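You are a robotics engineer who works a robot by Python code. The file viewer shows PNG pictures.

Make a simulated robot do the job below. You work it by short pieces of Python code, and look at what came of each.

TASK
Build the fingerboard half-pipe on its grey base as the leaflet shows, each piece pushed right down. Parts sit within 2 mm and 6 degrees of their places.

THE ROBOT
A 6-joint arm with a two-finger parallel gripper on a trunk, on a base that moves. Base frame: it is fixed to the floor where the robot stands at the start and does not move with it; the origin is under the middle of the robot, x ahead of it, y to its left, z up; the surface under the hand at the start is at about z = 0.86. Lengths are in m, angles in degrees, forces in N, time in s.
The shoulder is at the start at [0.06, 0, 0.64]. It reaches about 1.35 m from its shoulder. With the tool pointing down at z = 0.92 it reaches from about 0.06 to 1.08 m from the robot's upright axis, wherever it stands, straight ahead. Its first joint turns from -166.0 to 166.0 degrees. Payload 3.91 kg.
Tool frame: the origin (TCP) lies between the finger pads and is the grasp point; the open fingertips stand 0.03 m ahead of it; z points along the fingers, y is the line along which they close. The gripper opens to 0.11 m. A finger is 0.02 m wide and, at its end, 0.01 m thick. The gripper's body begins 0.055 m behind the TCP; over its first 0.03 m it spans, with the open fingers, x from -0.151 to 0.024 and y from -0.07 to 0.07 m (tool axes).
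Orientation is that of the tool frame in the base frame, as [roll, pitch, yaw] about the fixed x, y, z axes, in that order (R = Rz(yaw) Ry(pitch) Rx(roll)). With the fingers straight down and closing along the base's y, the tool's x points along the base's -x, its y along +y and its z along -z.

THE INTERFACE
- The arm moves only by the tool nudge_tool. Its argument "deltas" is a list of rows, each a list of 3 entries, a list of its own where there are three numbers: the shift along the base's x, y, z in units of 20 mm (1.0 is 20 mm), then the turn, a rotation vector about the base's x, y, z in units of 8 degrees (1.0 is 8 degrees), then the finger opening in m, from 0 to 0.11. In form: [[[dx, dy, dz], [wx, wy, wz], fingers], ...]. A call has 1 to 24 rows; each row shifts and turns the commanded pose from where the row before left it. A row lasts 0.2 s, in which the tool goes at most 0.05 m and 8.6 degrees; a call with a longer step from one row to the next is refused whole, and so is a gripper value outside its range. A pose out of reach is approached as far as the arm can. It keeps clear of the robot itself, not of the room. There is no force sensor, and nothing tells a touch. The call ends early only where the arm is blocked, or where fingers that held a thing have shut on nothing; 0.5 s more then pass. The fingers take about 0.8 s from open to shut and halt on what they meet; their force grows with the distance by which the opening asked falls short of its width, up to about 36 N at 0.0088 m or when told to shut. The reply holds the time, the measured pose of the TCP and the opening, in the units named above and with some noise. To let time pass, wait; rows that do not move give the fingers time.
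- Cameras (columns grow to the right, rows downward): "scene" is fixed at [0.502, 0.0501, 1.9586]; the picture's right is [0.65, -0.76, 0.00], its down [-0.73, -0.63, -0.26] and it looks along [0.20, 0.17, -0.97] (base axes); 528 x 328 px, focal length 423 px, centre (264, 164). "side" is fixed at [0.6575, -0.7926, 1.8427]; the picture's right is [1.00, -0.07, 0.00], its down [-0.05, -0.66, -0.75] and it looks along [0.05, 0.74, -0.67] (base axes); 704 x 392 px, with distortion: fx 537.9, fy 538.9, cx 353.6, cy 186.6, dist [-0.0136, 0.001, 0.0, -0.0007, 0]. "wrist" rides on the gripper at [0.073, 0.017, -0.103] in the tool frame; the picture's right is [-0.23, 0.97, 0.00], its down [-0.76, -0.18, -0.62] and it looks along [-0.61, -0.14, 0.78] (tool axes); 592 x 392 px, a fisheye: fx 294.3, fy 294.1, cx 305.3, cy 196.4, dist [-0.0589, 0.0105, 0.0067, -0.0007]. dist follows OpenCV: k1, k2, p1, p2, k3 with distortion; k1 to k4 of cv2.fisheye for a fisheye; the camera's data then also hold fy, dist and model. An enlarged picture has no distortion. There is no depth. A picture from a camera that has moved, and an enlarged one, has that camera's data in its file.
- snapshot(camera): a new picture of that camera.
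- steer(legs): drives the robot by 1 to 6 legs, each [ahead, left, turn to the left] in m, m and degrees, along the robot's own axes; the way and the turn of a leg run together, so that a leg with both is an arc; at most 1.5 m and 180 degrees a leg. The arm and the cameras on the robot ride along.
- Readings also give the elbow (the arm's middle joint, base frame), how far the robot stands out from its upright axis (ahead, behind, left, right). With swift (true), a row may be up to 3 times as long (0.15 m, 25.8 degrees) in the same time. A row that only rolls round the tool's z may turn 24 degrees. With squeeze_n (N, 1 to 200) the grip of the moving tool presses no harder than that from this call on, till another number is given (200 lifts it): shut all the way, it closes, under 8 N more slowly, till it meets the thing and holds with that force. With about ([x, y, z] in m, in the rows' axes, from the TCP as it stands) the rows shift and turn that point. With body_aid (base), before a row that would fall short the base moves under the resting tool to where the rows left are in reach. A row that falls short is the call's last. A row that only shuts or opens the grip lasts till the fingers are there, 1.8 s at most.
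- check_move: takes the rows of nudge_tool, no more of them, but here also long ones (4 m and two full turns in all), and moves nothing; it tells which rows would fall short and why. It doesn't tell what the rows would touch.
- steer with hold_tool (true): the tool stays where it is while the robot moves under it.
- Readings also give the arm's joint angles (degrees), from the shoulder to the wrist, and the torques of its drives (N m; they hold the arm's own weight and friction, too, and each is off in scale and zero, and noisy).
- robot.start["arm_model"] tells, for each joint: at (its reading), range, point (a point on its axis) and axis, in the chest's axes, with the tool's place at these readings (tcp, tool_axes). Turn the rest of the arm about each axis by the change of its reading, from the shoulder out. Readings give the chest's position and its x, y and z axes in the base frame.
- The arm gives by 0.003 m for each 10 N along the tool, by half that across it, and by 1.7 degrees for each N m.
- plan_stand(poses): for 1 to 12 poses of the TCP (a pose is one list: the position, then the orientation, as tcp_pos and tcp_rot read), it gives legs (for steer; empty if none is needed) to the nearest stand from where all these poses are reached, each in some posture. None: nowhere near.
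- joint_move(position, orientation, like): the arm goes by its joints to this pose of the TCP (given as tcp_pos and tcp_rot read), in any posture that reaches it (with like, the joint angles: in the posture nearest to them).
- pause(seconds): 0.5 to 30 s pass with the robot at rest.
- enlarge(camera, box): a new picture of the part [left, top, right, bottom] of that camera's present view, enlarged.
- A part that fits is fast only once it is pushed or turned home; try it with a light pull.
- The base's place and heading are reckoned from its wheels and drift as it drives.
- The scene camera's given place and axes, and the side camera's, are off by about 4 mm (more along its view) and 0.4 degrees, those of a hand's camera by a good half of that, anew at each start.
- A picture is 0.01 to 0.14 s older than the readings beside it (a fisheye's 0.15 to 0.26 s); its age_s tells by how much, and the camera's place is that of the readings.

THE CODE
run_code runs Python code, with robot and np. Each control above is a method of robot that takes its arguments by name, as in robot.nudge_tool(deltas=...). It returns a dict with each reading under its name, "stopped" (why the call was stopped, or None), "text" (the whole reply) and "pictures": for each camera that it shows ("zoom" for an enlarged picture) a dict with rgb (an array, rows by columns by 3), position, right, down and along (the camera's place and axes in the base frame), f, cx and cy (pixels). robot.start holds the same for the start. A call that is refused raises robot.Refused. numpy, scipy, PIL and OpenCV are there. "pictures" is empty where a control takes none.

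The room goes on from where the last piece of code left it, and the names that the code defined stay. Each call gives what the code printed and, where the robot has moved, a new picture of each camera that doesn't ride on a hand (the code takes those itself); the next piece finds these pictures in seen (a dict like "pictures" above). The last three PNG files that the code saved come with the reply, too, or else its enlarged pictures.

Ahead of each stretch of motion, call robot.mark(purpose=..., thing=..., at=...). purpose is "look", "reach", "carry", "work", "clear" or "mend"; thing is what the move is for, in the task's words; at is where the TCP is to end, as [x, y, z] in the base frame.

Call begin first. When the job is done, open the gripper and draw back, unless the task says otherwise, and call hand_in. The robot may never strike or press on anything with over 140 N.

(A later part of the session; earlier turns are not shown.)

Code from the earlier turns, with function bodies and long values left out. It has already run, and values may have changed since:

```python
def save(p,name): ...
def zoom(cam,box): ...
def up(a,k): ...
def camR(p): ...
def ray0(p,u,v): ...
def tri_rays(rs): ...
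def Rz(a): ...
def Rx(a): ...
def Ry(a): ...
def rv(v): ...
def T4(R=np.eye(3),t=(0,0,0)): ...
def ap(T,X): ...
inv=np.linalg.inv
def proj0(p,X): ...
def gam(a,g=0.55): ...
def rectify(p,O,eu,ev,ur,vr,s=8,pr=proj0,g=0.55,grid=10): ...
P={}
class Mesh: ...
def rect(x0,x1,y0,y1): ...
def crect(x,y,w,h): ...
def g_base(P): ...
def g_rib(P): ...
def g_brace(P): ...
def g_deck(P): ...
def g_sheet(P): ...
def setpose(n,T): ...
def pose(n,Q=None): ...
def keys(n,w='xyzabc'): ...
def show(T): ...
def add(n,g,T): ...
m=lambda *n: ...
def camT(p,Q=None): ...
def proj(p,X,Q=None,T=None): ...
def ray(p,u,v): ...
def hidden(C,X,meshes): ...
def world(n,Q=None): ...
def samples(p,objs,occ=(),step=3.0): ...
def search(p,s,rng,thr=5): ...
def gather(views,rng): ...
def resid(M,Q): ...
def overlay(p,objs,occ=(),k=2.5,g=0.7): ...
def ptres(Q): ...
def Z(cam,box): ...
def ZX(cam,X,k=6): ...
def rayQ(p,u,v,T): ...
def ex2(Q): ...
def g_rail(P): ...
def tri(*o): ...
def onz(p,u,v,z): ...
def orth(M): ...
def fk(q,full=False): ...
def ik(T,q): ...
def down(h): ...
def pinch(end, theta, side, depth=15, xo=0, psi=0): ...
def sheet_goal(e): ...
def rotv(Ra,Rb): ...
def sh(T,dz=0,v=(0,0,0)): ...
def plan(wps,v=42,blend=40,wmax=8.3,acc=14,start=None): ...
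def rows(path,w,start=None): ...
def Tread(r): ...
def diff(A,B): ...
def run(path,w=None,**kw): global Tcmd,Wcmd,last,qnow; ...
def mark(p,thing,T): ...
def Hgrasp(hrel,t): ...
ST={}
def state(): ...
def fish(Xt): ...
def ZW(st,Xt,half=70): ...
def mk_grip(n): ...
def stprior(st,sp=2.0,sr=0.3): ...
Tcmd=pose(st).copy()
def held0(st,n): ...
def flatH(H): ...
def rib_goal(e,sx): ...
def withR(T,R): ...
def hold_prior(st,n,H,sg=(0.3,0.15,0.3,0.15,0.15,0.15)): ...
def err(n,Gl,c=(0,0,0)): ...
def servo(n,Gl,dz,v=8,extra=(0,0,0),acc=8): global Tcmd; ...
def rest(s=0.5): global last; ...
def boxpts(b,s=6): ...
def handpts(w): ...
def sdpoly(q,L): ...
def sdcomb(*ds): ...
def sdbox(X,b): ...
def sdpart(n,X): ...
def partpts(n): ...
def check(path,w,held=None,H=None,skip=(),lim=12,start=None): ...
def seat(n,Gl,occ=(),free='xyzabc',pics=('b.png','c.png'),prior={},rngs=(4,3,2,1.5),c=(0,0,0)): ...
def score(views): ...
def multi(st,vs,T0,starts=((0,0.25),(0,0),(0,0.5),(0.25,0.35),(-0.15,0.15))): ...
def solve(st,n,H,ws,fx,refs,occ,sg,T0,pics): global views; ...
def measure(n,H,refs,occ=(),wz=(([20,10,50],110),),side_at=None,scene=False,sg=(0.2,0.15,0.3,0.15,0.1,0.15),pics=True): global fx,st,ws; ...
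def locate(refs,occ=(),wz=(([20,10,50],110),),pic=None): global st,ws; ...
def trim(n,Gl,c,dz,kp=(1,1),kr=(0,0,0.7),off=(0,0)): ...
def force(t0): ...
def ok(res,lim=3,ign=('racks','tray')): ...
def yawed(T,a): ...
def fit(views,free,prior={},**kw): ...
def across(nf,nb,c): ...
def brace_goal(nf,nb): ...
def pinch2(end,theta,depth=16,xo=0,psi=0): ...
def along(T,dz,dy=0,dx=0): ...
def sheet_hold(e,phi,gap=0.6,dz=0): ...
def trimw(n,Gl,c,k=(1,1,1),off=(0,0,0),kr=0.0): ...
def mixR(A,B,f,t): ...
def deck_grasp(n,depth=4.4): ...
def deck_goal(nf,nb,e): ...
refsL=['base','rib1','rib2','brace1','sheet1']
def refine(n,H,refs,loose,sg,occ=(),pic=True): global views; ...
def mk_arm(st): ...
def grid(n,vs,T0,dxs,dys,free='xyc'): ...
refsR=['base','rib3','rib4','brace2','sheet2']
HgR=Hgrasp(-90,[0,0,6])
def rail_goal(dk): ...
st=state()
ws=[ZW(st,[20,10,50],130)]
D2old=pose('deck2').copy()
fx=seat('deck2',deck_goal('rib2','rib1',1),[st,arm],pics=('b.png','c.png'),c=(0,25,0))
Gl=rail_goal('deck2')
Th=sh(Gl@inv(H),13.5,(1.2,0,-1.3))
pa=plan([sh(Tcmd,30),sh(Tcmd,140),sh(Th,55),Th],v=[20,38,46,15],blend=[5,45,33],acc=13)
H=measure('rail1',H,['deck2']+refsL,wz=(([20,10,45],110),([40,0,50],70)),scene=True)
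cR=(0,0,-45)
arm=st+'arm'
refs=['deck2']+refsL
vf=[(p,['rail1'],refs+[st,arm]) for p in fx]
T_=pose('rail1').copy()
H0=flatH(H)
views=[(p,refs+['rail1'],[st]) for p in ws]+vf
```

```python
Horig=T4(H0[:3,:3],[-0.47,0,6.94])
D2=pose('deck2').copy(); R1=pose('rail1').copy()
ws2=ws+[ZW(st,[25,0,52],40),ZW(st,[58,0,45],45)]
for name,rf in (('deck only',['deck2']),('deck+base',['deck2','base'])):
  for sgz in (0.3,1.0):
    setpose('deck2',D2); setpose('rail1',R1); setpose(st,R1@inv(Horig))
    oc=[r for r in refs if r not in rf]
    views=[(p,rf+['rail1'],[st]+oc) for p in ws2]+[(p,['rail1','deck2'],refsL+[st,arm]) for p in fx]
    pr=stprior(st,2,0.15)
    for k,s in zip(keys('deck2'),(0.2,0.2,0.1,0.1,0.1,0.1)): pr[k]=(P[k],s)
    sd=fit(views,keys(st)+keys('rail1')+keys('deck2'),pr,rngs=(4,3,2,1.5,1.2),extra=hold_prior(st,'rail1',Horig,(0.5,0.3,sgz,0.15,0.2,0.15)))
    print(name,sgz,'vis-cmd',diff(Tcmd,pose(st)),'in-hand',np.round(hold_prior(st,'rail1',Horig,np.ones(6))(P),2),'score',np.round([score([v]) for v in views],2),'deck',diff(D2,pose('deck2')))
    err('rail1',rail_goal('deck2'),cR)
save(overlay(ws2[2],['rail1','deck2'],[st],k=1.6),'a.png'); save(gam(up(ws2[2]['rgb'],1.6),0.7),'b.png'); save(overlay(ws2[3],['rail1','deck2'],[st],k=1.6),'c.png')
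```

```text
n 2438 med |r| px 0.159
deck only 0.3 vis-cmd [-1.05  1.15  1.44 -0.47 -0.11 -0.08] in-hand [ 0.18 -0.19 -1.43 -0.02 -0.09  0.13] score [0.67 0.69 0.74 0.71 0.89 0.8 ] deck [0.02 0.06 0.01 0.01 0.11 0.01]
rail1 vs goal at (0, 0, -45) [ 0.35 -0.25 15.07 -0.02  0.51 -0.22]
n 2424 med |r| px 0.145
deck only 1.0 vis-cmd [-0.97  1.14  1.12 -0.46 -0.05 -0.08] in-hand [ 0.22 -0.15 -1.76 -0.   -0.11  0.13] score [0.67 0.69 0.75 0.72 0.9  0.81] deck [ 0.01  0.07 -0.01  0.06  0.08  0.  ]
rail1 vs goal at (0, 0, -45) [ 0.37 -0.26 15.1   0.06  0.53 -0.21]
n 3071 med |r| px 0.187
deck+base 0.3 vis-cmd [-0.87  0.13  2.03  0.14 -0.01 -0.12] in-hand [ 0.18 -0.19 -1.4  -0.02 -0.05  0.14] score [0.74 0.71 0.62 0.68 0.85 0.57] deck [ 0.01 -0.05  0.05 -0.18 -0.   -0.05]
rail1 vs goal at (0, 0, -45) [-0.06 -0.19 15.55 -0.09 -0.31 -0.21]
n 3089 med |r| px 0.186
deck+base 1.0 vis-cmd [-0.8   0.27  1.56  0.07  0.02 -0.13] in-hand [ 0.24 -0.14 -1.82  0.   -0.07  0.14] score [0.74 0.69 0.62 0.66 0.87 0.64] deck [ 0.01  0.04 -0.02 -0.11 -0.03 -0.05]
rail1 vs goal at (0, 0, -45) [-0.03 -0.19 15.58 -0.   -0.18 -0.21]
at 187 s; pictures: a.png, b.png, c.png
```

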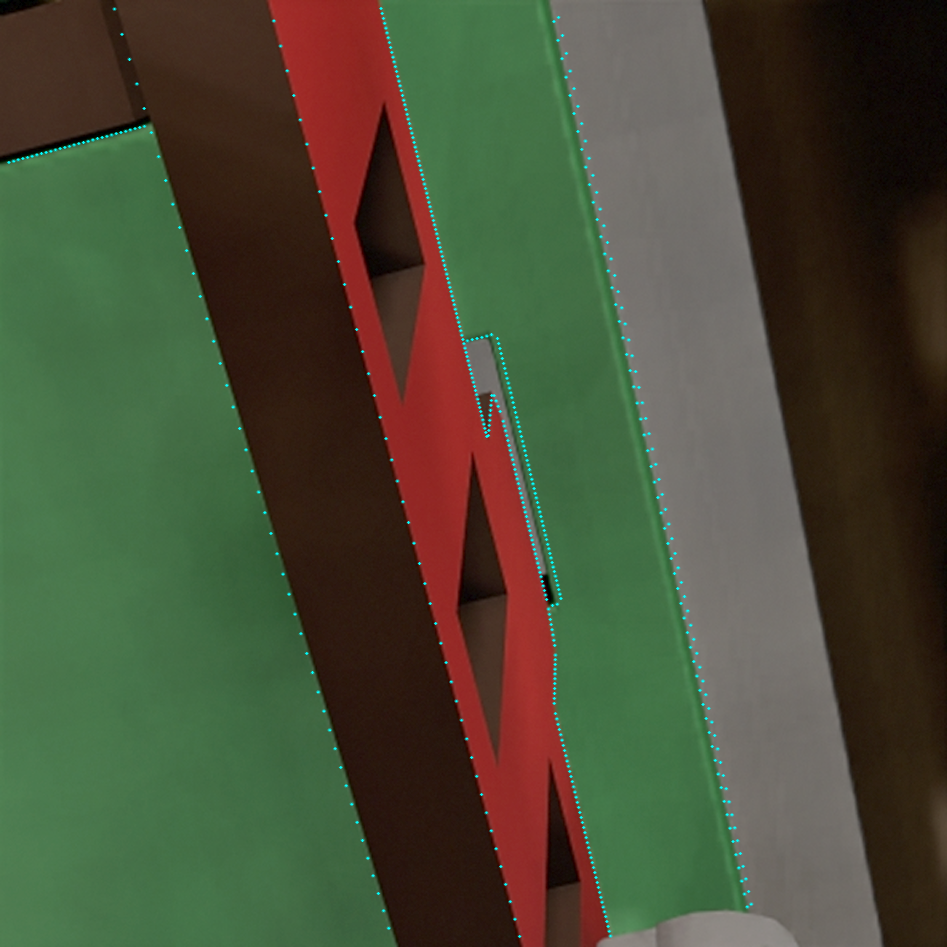

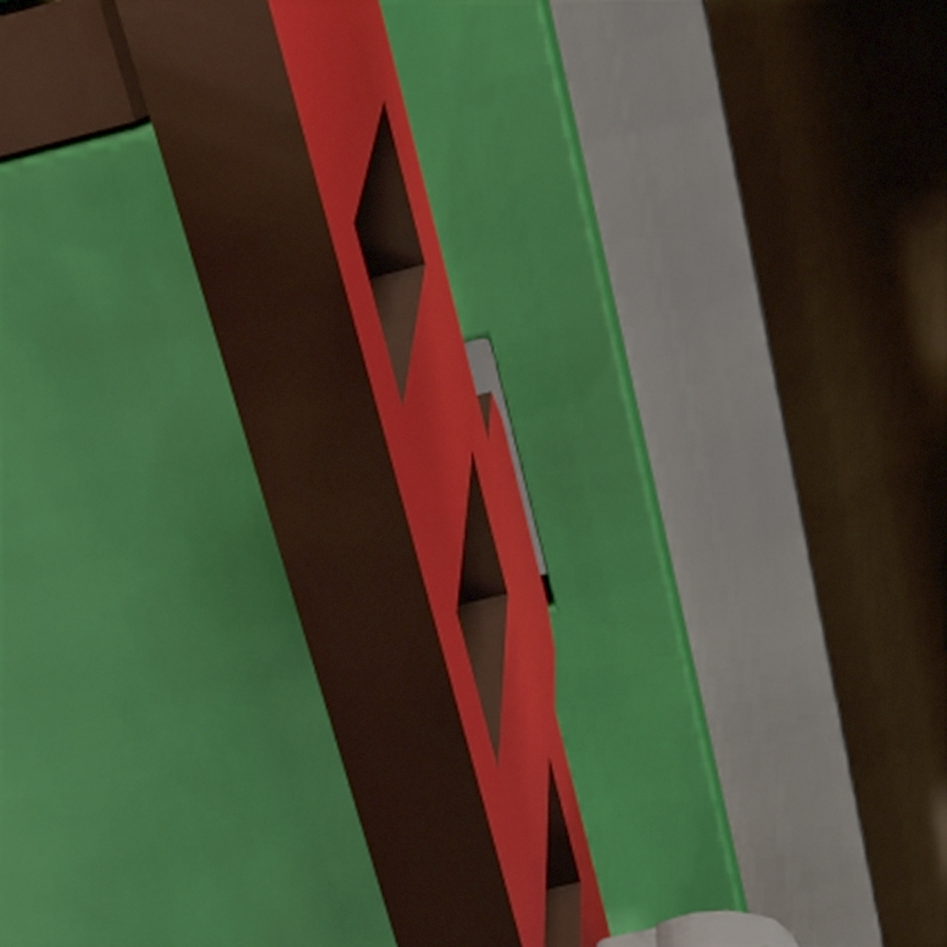

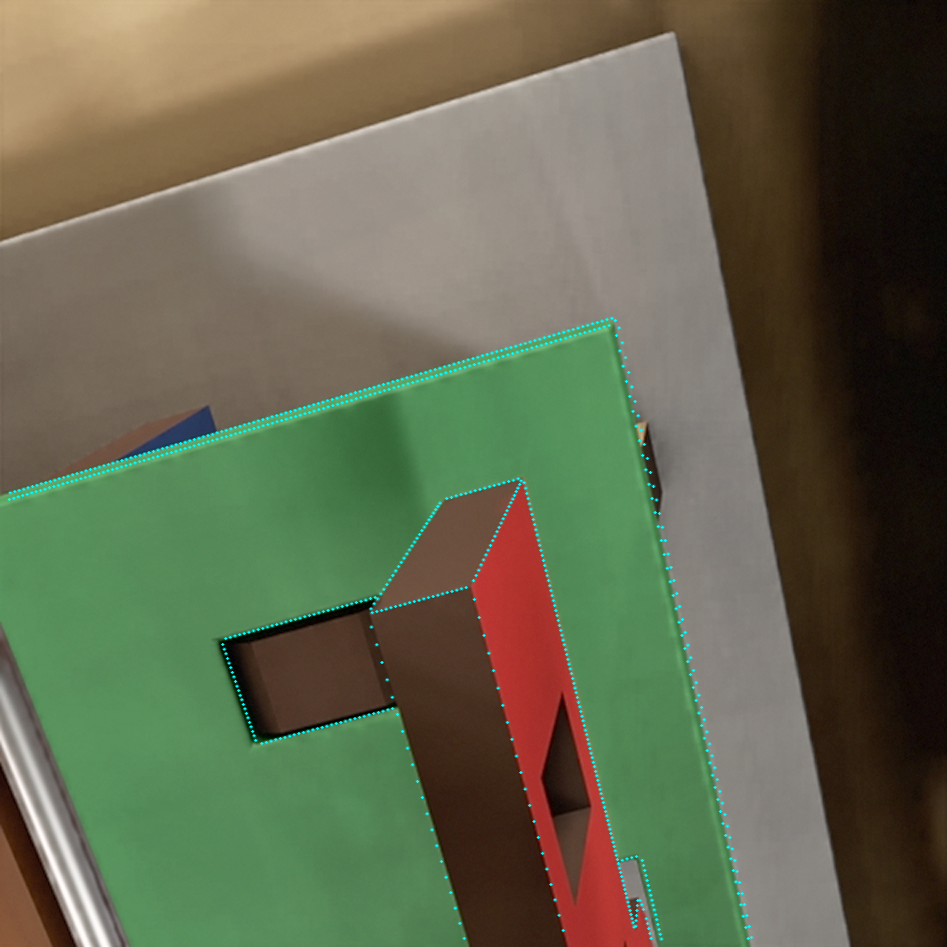

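```python
def railfit(n,dk,Hh,refs_,new=False,R0=None,sg=(0.5,0.3,1.0,0.15,0.2,0.15),pics=True):
    global st,ws2,fx,views
    if new:
        st=state(); P[st+'.w']+=1; mk_arm(st)
        ws2=[ZW(st,*a) for a in (([20,10,45],110),([40,0,50],70),([25,0,52],40),([58,0,45],45))]
        setpose(n,R0); c=world(n)[0].mean(0); fx=[ZX('side',c),ZX('scene',c)]
    arm=st+'arm'; Dk=pose(dk).copy(); setpose(n,R0); setpose(st,R0@inv(Hh))
    if new:
        vf=[(p,[n],refs_+[dk,st,arm]) for p in fx]
        fit(vf,keys(n,'xyz'),{k:(P[k],1.0) for k in keys(n,'xyz')},rngs=(5,4,3,2,1.5),verbose=False); setpose(st,pose(n)@inv(Hh))
    views=[(p,[dk,n],[st]+refs_) for p in ws2]+[(p,[n,dk],refs_+[st,arm]) for p in fx]
    pr=stprior(st,2,0.15)
    for k,s in zip(keys(dk),(0.2,0.2,0.1,0.1,0.1,0.1)): pr[k]=(P[k],s)
    fit(views,keys(st)+keys(n)+keys(dk),pr,rngs=(4,3,2,1.5,1.2),extra=hold_prior(st,n,Hh,sg))
    print('vis-cmd',diff(Tcmd,pose(st)),'in-hand',np.round(hold_prior(st,n,Hh,np.ones(6))(P),2),'score',np.round([score([v]) for v in views],2),'deck',diff(Dk,pose(dk)))
    e=err(n,rail_goal(dk),cR)
    if pics:
        save(overlay(ws2[2],[n,dk],[st],k=1.6),'a.png'); save(overlay(fx[0],[n,dk],refs_+[st,arm],k=1.6),'b.png'); save(overlay(fx[1],[n,dk],refs_+[st,arm],k=2),'c.png')
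    return inv(pose(st))@pose(n)
setpose('deck2',D2)
H=railfit('rail1','deck2',Horig,refsL,R0=R1,pics=False)
Gl=rail_goal('deck2'); tq0=np.array(last['joint torques']); Rprev=pose('rail1').copy(); Tprev=Tcmd.copy()
T1=trim('rail1',Gl,cR,0,kp=(0.8,0.9),kr=(0,0,0.5)); print(diff(Tcmd,T1))
mark('carry','first red railing',T1)
run([sh(T1,z) for z in (13.6,12,10.6,9.2,7.8,6.5)],0); f=force(tq0)
H=railfit('rail1','deck2',H,refsL,new=True,R0=Tcmd@inv(Tprev)@Rprev,sg=(0.2,0.15,0.3,0.15,0.1,0.15))
```

```text
n 2424 med |r| px 0.145
vis-cmd [-0.97  1.14  1.12 -0.46 -0.05 -0.08] in-hand [ 0.22 -0.15 -1.76 -0.   -0.11  0.13] score [0.67 0.69 0.75 0.72 0.9  0.81] deck [ 0.01  0.07 -0.01  0.06  0.08  0.  ]
rail1 vs goal at (0, 0, -45) [ 0.37 -0.26 15.1   0.06  0.53 -0.21]
[ -0.13  -0.35 -15.1    0.    -0.     0.11]
rows 6 t 188.4 read-cmd [-0.88  0.63  2.37 -0.27  0.11 -0.19] w 0.004 tq [-0.16, -47.2, -0.61, -20.13, 0.33, 0.18, 0.05]
push N 0.1
st57 cam-cmd [-1.11  1.03  0.99 -0.23  0.09 -0.36]
n 2334 med |r| px 0.169
vis-cmd [-1.24  0.19  1.69 -0.39  0.04 -0.14] in-hand [ 0.01  0.03 -0.08 -0.02  0.   -0.02] score [0.66 0.67 0.65 0.73 0.9  0.79] deck [-0.09 -0.14  0.07 -0.03  0.13 -0.16]
rail1 vs goal at (0, 0, -45) [-0.46  0.49  7.08 -0.01  0.42  0.01]
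at 188 s; pictures: scene, side, a.png, b.png, c.png
```

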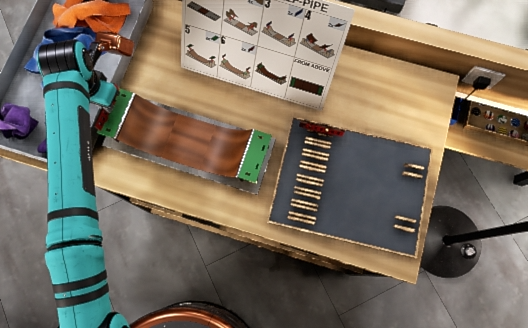

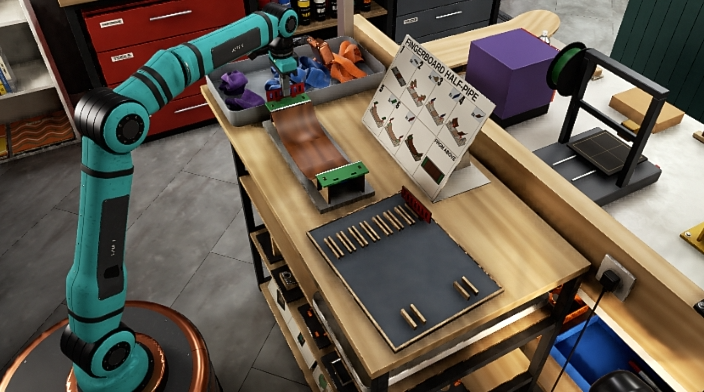

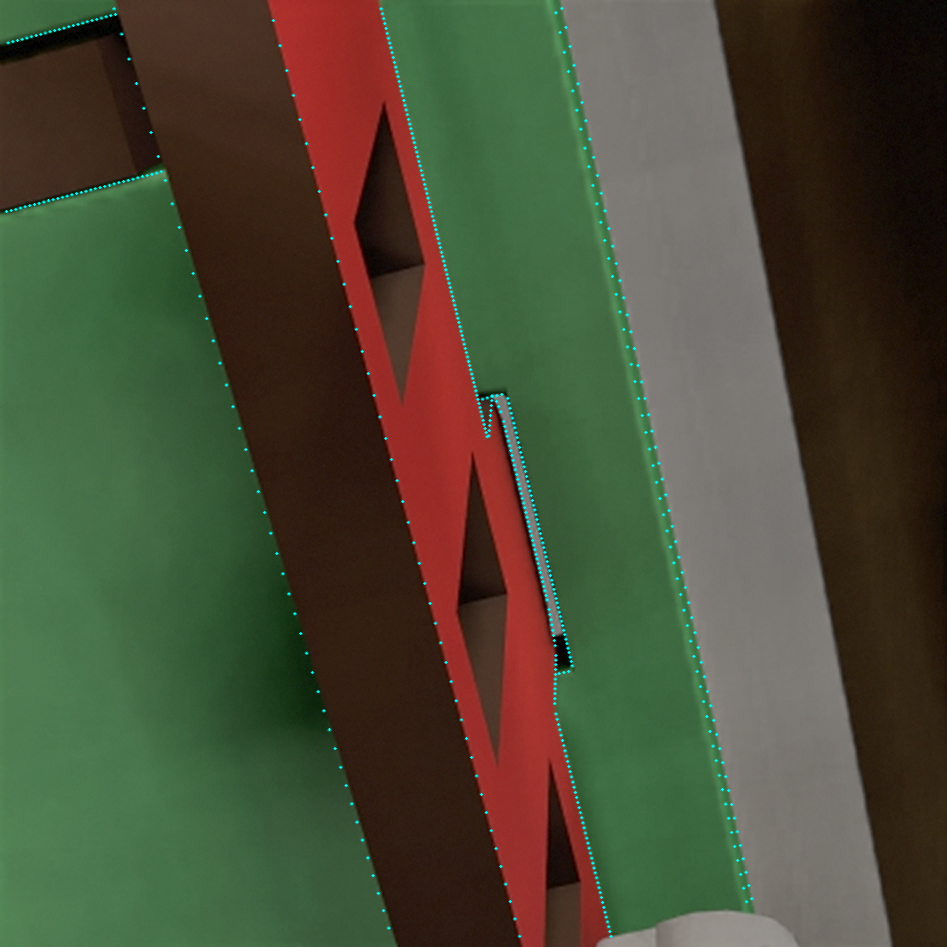

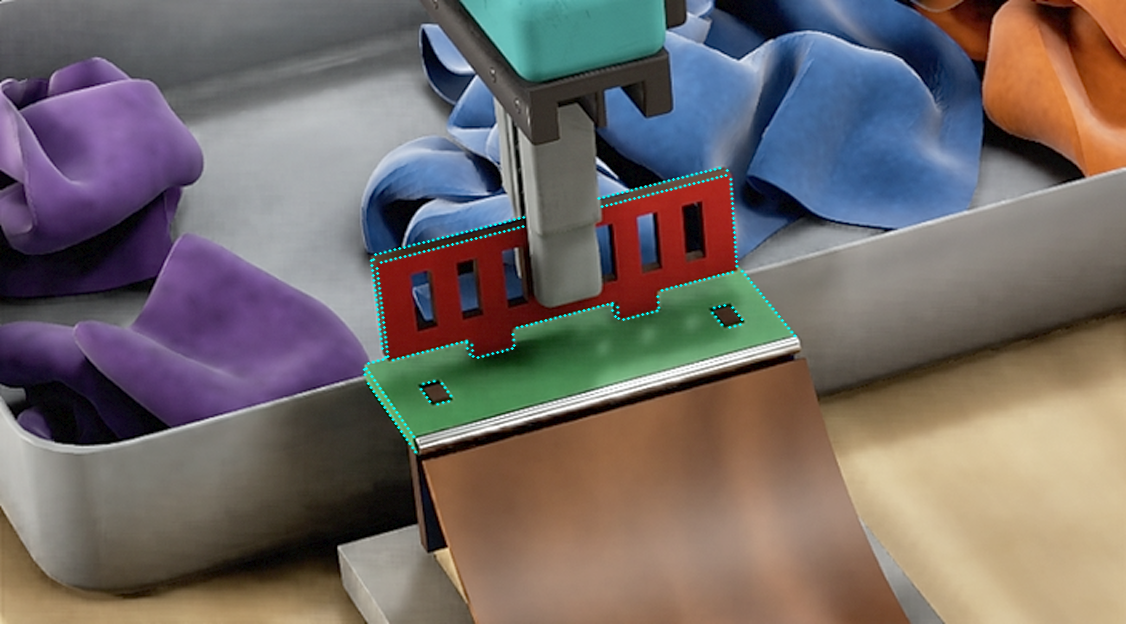

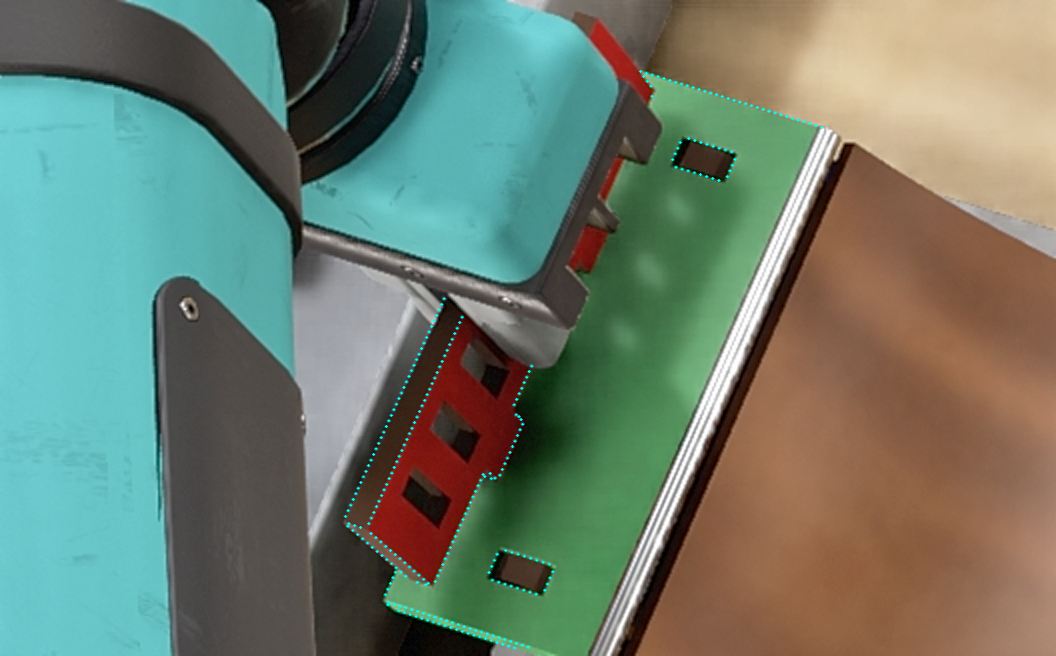

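```python
Gl=rail_goal('deck2'); Rprev=pose('rail1').copy(); Tprev=Tcmd.copy()
T1=trim('rail1',Gl,cR,0,kp=(0.3,0.6),kr=(0,0,0))
mark('work','first red railing',T1)
run([sh(T1,z) for z in (5,2.6,0.4,-1.4,-2.8,-3.8)],0); f=force(tq0)
H2=railfit('rail1','deck2',H,refsL,new=True,R0=T1@inv(Tprev)@Rprev,sg=(0.2,0.15,0.5,0.15,0.2,0.15))
err('rail1',rail_goal('deck2')); err('deck2',deck_goal('rib2','rib1',1),(0,25,0))
```

```text
rows 6 t 189.8 read-cmd [ 1.23  3.19  7.85 -0.1  -0.04 -0.29] w 0.004 tq [-0.61, -39.51, -0.45, -15.03, 0.45, 0.27, 0.03]
push N 9.7
st58 cam-cmd [-0.29  0.62  5.09 -0.09 -0.14 -0.36]
n 2290 med |r| px 0.151
vis-cmd [-1.31  0.77  5.68 -0.37 -0.12 -0.12] in-hand [-0.01 -0.01  0.05 -0.02 -0.    0.  ] score [0.67 0.69 0.74 0.73 0.91 0.82] deck [-0.17 -0.12  0.07  0.03  0.   -0.03]
rail1 vs goal at (0, 0, -45) [ 0.24 -0.31  0.08 -0.16  0.48  0.06]
rail1 vs goal at (0, 0, 0) [ 0.62 -0.19  0.08 -0.16  0.48  0.06]
rib gap 99.57 angle 0.05
deck2 vs goal at (0, 25, 0) [ 0.53  0.28  0.15 -0.15 -0.21 -0.28]
at 190 s; pictures: scene, side, a.png, b.png, c.png
```

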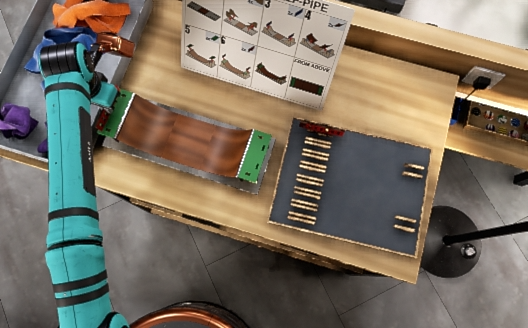

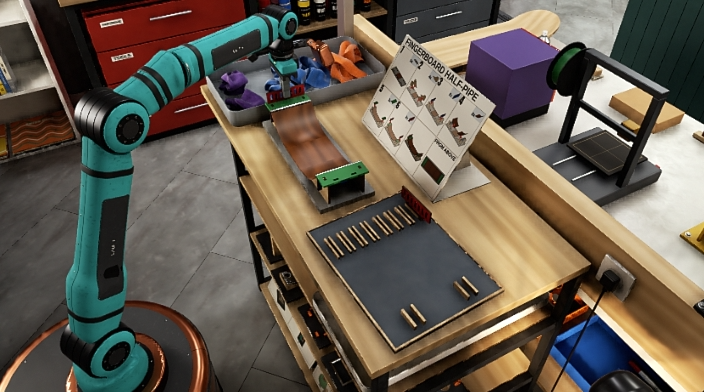

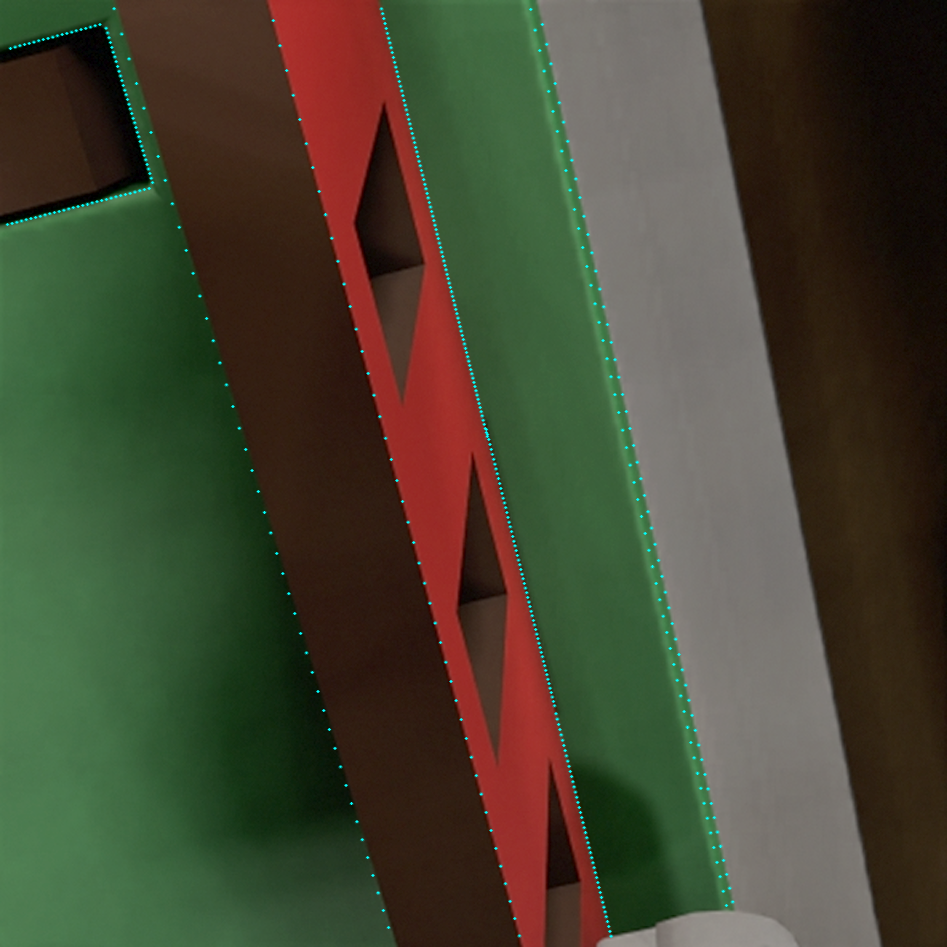

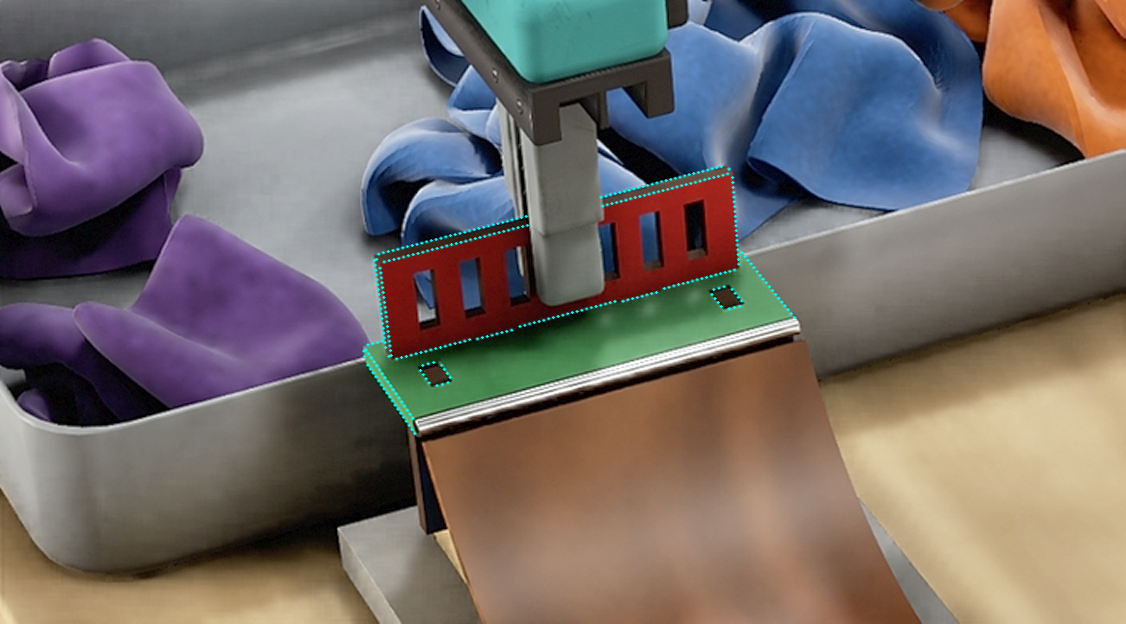

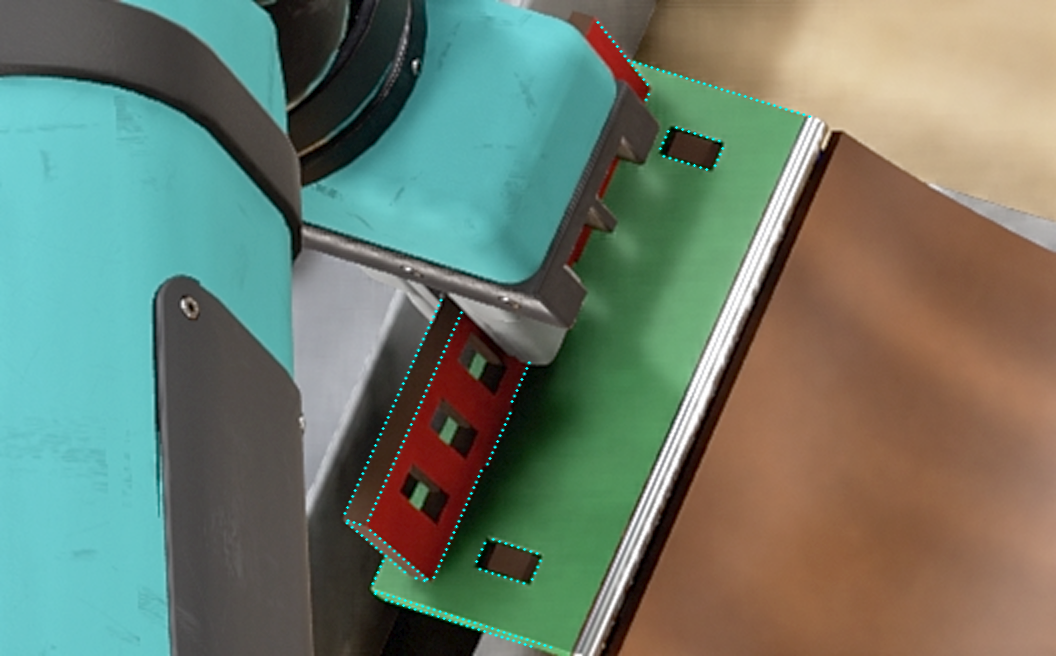

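```python
R2old=pose('rail2').copy()
fx2=seat('rail2',R2old,[st,st+'arm'],free='xyzc',pics=('b.png','c.png'))
Tg=sh(pose('rail2')@HgR,0,(1.3,0,-1.3))
T0_=sh(T1,0.2)
pa=plan([sh(T0_,28),sh(T0_,70),sh(Tg,150),sh(Tg,40)],v=[22,35,47,28],blend=[5,32,50],acc=13,start=T0_)
res=check(pa,20,lim=40,start=T0_)
```

```text
n 563 med |r| px 0.101
rail2 vs goal at (0, 0, 0) [ 0.05  0.03 -0.05  0.    0.    0.  ]
22 rows; joints [-52.  17.   0.  57.   0.  86.  27.] [-13.  26.   0.  74.   0.  97.  76.]
   ('fingers', 'bin') {0: 39.6}
   ('fingers', 'rib1') {0: 38.3}
   ('fingers', 'rib2') {0: 39.3}
   ('fingers', 'brace1') {0: 20.4, 1: 31.7}
   ('fingers', 'rail1') {0: 6.3, 1: 6.3, 2: 11.4, 3: 32.1}
   ('fingers', 'sheet1') {0: 28.0, 1: 35.7}
   ('fingers', 'deck2') {0: 11.9, 1: 23.7}
   ('fingers', 'rail2') {19: 39.2, 20: 21.6, 21: 16.0}
at 190 s; pictures: b.png, c.png
```

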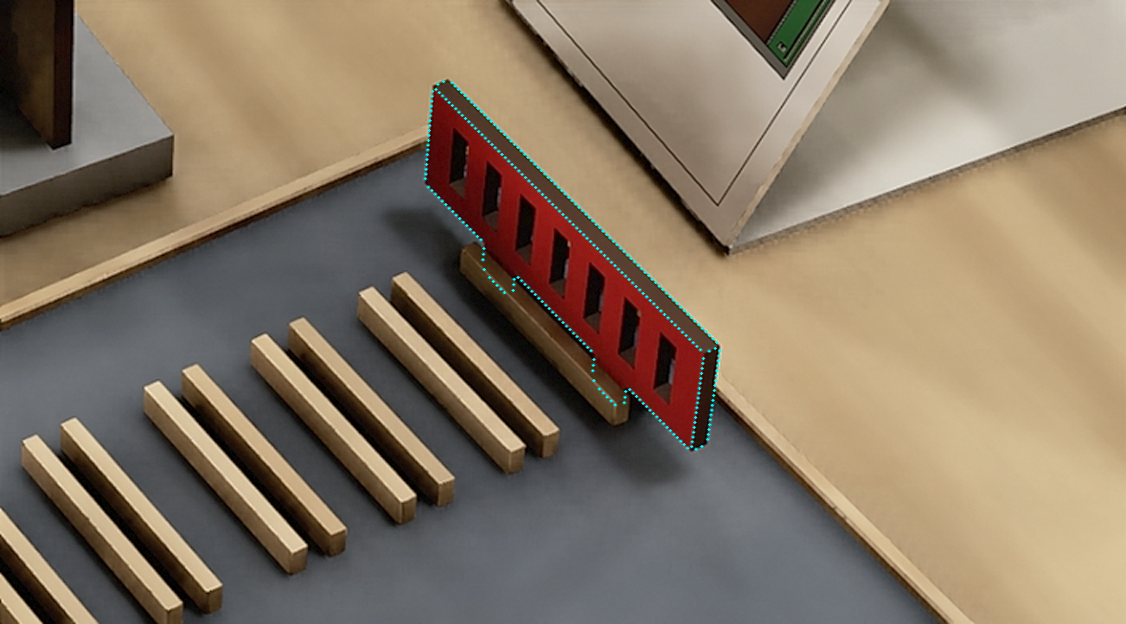

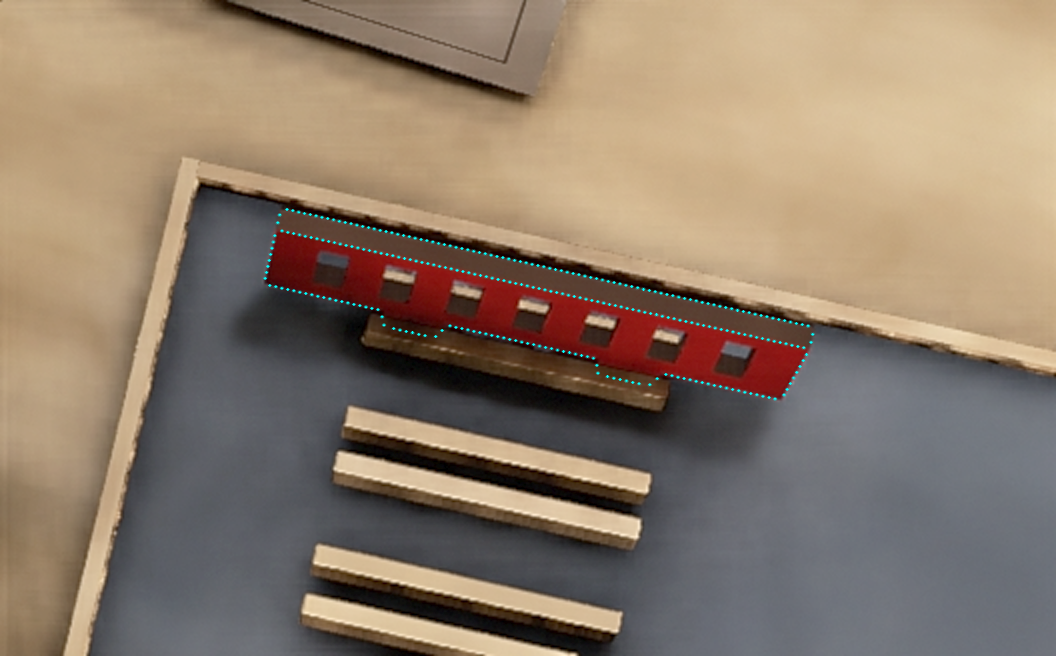

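```python
mark('clear','first red railing',sh(T1,0.2))
run([sh(T1,-1),sh(T1,0.2),sh(T1,0.2)],[0,0,20])
assert last['width']>0.017
mark('reach','second red railing',Tg)
run(list(pa),20)
d=locate(['rail2'],wz=(([20,10,50],130),),pic='a.png'); print(score(ST[st]['views']))
arm=mk_arm(st)
fx=seat('deck2',deck_goal('rib2','rib1',1),[st,arm],pics=(),c=(0,25,0))
fx=seat('rail1',rail_goal('deck2'),[st,arm],pics=('b.png','c.png'),c=(0,0,-18))
```

```text
rows 3 t 190.8 read-cmd [-1.17  0.99  2.55 -0.23  0.02 -0.29] w 0.0203 tq [0.29, -47.32, -0.7, -20.08, 0.45, 0.25, -0.08]
rows 22 t 195.6 read-cmd [-1.25  1.42  2.7  -0.05  0.09 -0.2 ] w 0.0203 tq [0.35, -53.49, -0.37, -19.76, 0.2, 0.28, -0.03]
st59 cam-cmd [-1.05 -0.1   2.05 -0.12  0.03 -0.23]
scores [0.69 0.69 0.69 0.69 0.69]
vis-cmd [-1.39  0.81  2.39 -0.02  0.06 -0.19] vis-cam [-0.33  0.91  0.34  0.11  0.04  0.04]
0.6899710090626096
rib gap 99.57 angle 0.05
n 262 med |r| px 0.125
deck2 vs goal at (0, 25, 0) [ 0.14  0.27  0.03 -0.11 -0.08 -0.3 ]
n 551 med |r| px 0.066
rail1 vs goal at (0, 0, -18) [ 0.29 -0.34  0.41 -0.04 -0.1   0.01]
at 196 s; pictures: scene, side, a.png, b.png, c.png
```

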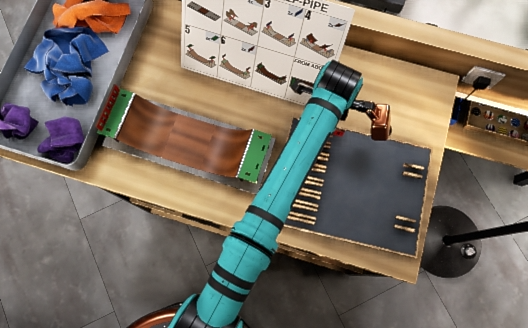

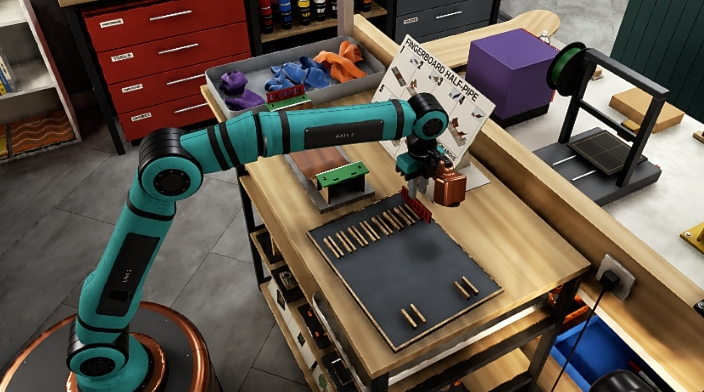

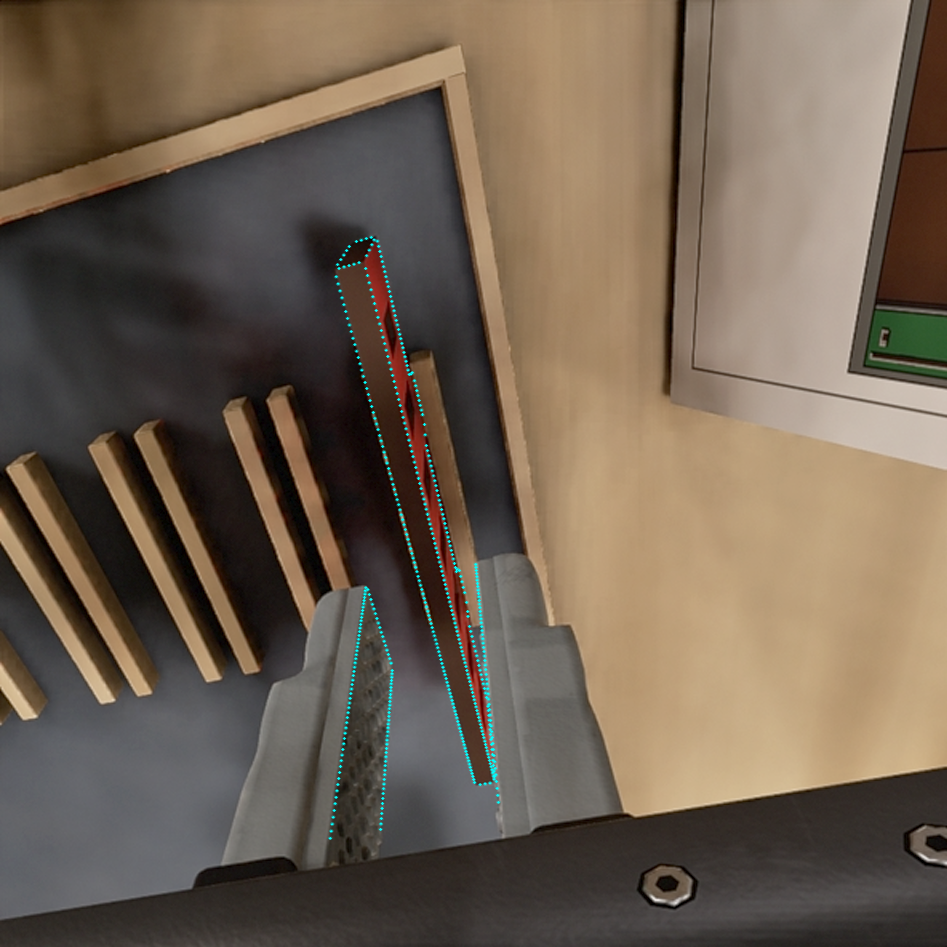

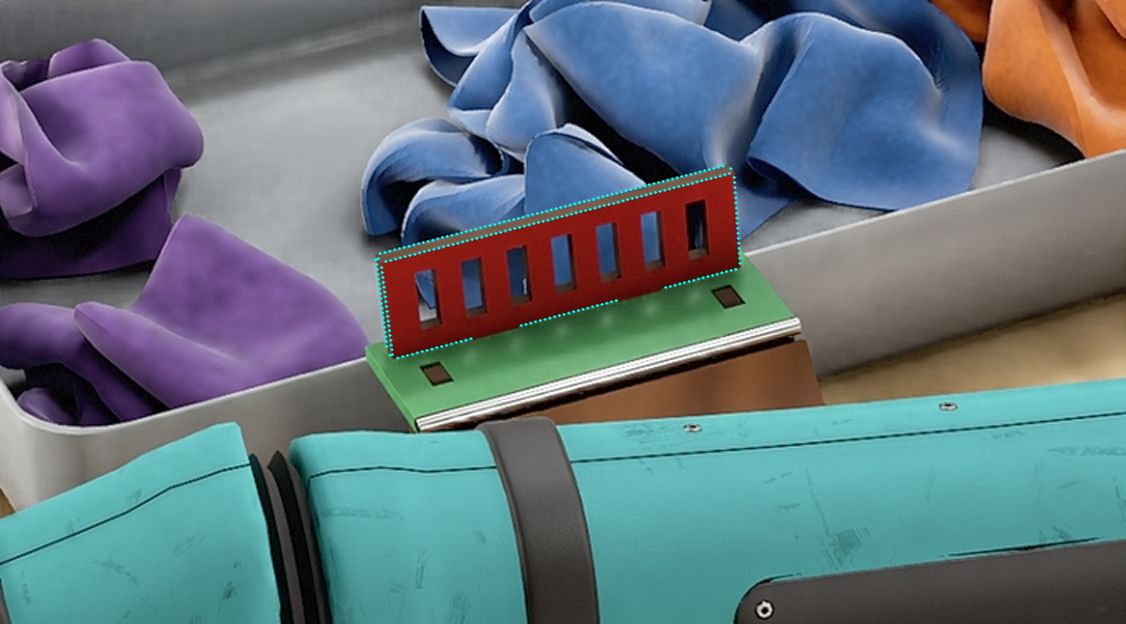

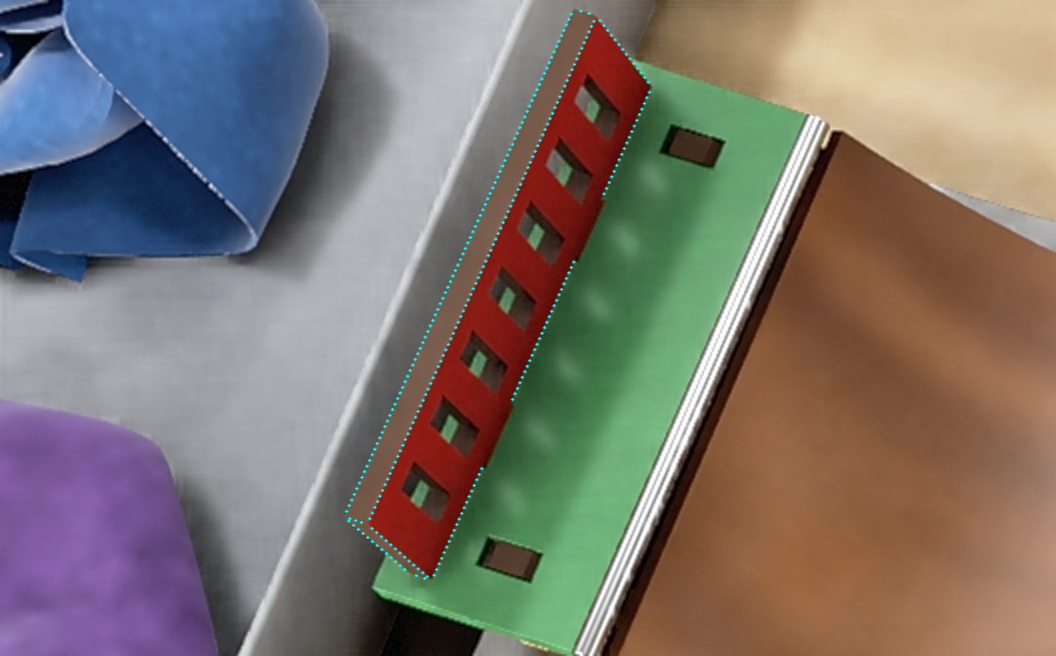

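```python
Tg=sh(pose('rail2')@HgR,0,-d[:3]*[1,0.7,0.7])
pa=plan([Tg],v=20,acc=10); ok(check(pa,20,lim=8),3)
mark('reach','second red railing',Tg)
run(pa+[Tg,Tg],[20]*len(pa)+[20,0])
d=locate(['rail2'],wz=(([20,10,40],150),([45,0,35],60)),pic='a.png')
print(score(ST[st]['views']))
Hr1=H.copy(); print('rail1 in hand was',show(Hr1))
H=held0(st,'rail2')
Gl=rail_goal('deck1')
Th=sh(Gl@inv(H),13.5,(1.2,-0.4,-1.4))
# keep the hand upright
Th[:3,:3]=(Gl@HgR)[:3,:3]; Th[:3,3]+=ap(sh(Gl,13.5,(1.2,-0.4,-1.4)),cR)-ap(Th@H,cR)
pa=plan([sh(Tcmd,30),sh(Tcmd,130),sh(Th,48),Th],v=[20,38,46,15],blend=[5,45,30],acc=13)
res=check(pa,4,'rail2',H,lim=40)
```

```text
5 rows; joints [-13.  25.   0.  69.   0.  82.  75.] [-13.  26.   0.  73.   0.  86.  75.]
   ('fingers', 'rail2') {1: 6.5, 2: 6.3, 3: 6.4, 4: 6.4}
rows 7 t 197.4 read-cmd [-2.14 -0.32  2.97 -0.05  0.09 -0.2 ] w 0.004 tq [0.26, -53.55, -0.54, -19.74, 0.33, 0.41, 0.01]
st60 cam-cmd [-0.68  0.95  2.28 -0.04  0.11 -0.13]
scores [0.65 0.65 0.6  0.62 0.65]
vis-cmd [-1.06  1.48  4.42  0.21 -0.74 -0.02] vis-cam [-0.38  0.53  2.13  0.25 -0.85  0.12]
0.6544654503666743
rail1 in hand was [ -0.21  -0.13   5.1  179.93   0.02  90.11]
part in tool [  -0.63   -0.83    8.74 -179.84   -0.76   89.98]
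20 rows; joints [-21.   9.   0.  61.  -0.  82.  -2.] [-13.  26.   0.  86.   0.  94.  75.]
   ('fingers', 'table') {0: 30.2}
   ('fingers', 'tray') {0: 23.4, 1: 35.4}
   ('fingers', 'racks') {0: 14.9, 1: 26.9}
   ('held', 'table') {0: 5.5, 1: 17.5, 2: 37.3}
   ('held', 'tray') {0: -1.3, 1: 10.7, 2: 30.6}
   ('held', 'racks') {0: -4.0, 1: 2.2, 2: 22.1}
   ('held', 'rib4') {16: 40.0, 17: 29.7, 18: 20.1, 19: 15.5}
   ('held', 'deck1') {16: 36.8, 17: 22.4, 18: 7.8, 19: 1.6}
   ('held', 'rib3') {17: 30.6, 18: 20.9, 19: 15.6}
   ('held', 'brace2') {17: 39.3, 18: 30.1, 19: 27.6}
   ('fingers', 'deck1') {18: 32.5, 19: 26.2}
   ('fingers', 'brace2') {19: 36.5}
   ('held', 'sheet2') {19: 38.2}
at 197 s; pictures: scene, side, a.png
```

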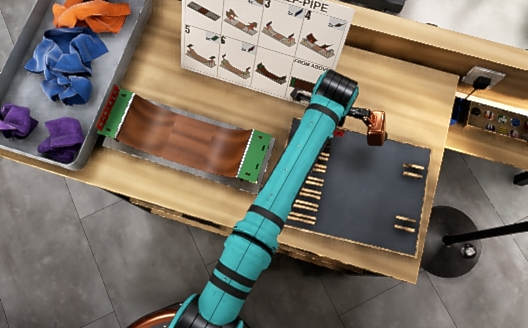

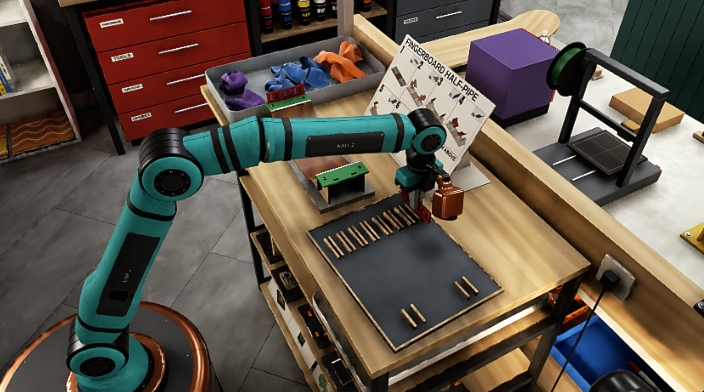

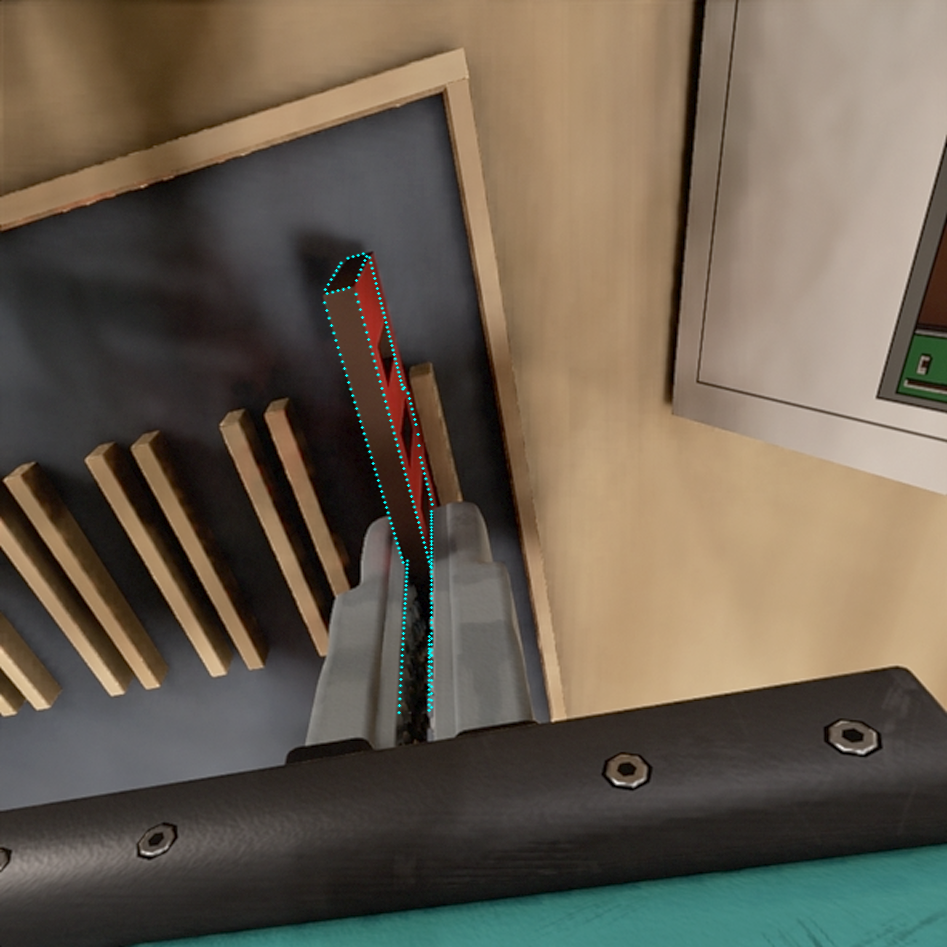

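```python
R2=pose('rail2').copy()
Hp=sh(Hr1,0.4); setpose(st,R2@inv(Hp))
vs=[(p,['rail2'],[st]) for p in ws]
fit(vs,keys('rail2'),{},rngs=(6,4,3,2,1.5),extra=hold_prior(st,'rail2',Hp,(0.5,0.3,0.3,0.1,0.1,0.15)))
H=inv(pose(st))@pose('rail2'); print(show(H),score(vs)); setpose('rail2',R2)
assert np.linalg.norm(H[:3,3]-Hp[:3,3])<2
Th=Gl@HgR; Th[:3,3]+=ap(sh(Gl,13.5,(1.2,-0.3,-1.4)),cR)-ap(Th@H,cR)
pa=plan([sh(Tcmd,30),sh(Tcmd,130),sh(Th,48),Th],v=[20,38,46,15],blend=[5,45,30],acc=13)
res=check(pa,4,'rail2',H,lim=12); ok(res,1)
mark('carry','second red railing',sh(Th,-13.5))
run(pa,0); rest()
Hp=H.copy(); D1=pose('deck1').copy()
H=railfit('rail2','deck1',Hp,refsR,new=True,R0=sh(Tcmd@Hp,1.4,(-1.2,0.3,0)),sg=(0.4,0.2,0.7,0.15,0.2,0.15))
```

```text
n 301 med |r| px 0.151
[ -0.22  -0.24   5.64 179.98   0.44  89.9 ] 0.7353538709021944
20 rows; joints [-21.  10.   0.  61.  -0.  82.  -3.] [-13.  26.   0.  87.   0.  94.  75.]
   ('held', 'table') {0: 8.7}
   ('held', 'tray') {0: 1.9}
   ('held', 'racks') {0: -3.8, 1: 5.4}
   ('held', 'deck1') {18: 7.9, 19: 1.6}
rows 20 t 201.8 read-cmd [-0.36  1.49  2.65 -0.33 -0.07 -0.55] w 0.0038 tq [0.15, -38.94, -0.24, -19.96, 0.38, 0.11, 0.02]
t 202.3 read-cmd [-0.16  1.79  2.15 -0.33 -0.07 -0.55] w 0.0038 tq [-0.91, -37.08, -0.53, -20.34, 0.45, 0.29, 0.04]
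st61 cam-cmd [-0.53  1.43  0.03 -0.31 -0.05 -0.36]
n 1758 med |r| px 0.158
vis-cmd [-2.29 -0.66  5.44 -0.48 -0.04 -0.18] in-hand [-0.35 -0.37  2.86  0.1   0.15  0.26] score [0.59 0.62 0.72 0.53 0.87 0.  ] deck [-0.17 -0.05 -0.04  0.09 -0.14 -0.23]
rail2 vs goal at (0, 0, -45) [-1.35  1.11 14.72  0.46  0.14 -0.1 ]
at 202 s; pictures: scene, side, a.png, b.png, c.png
```

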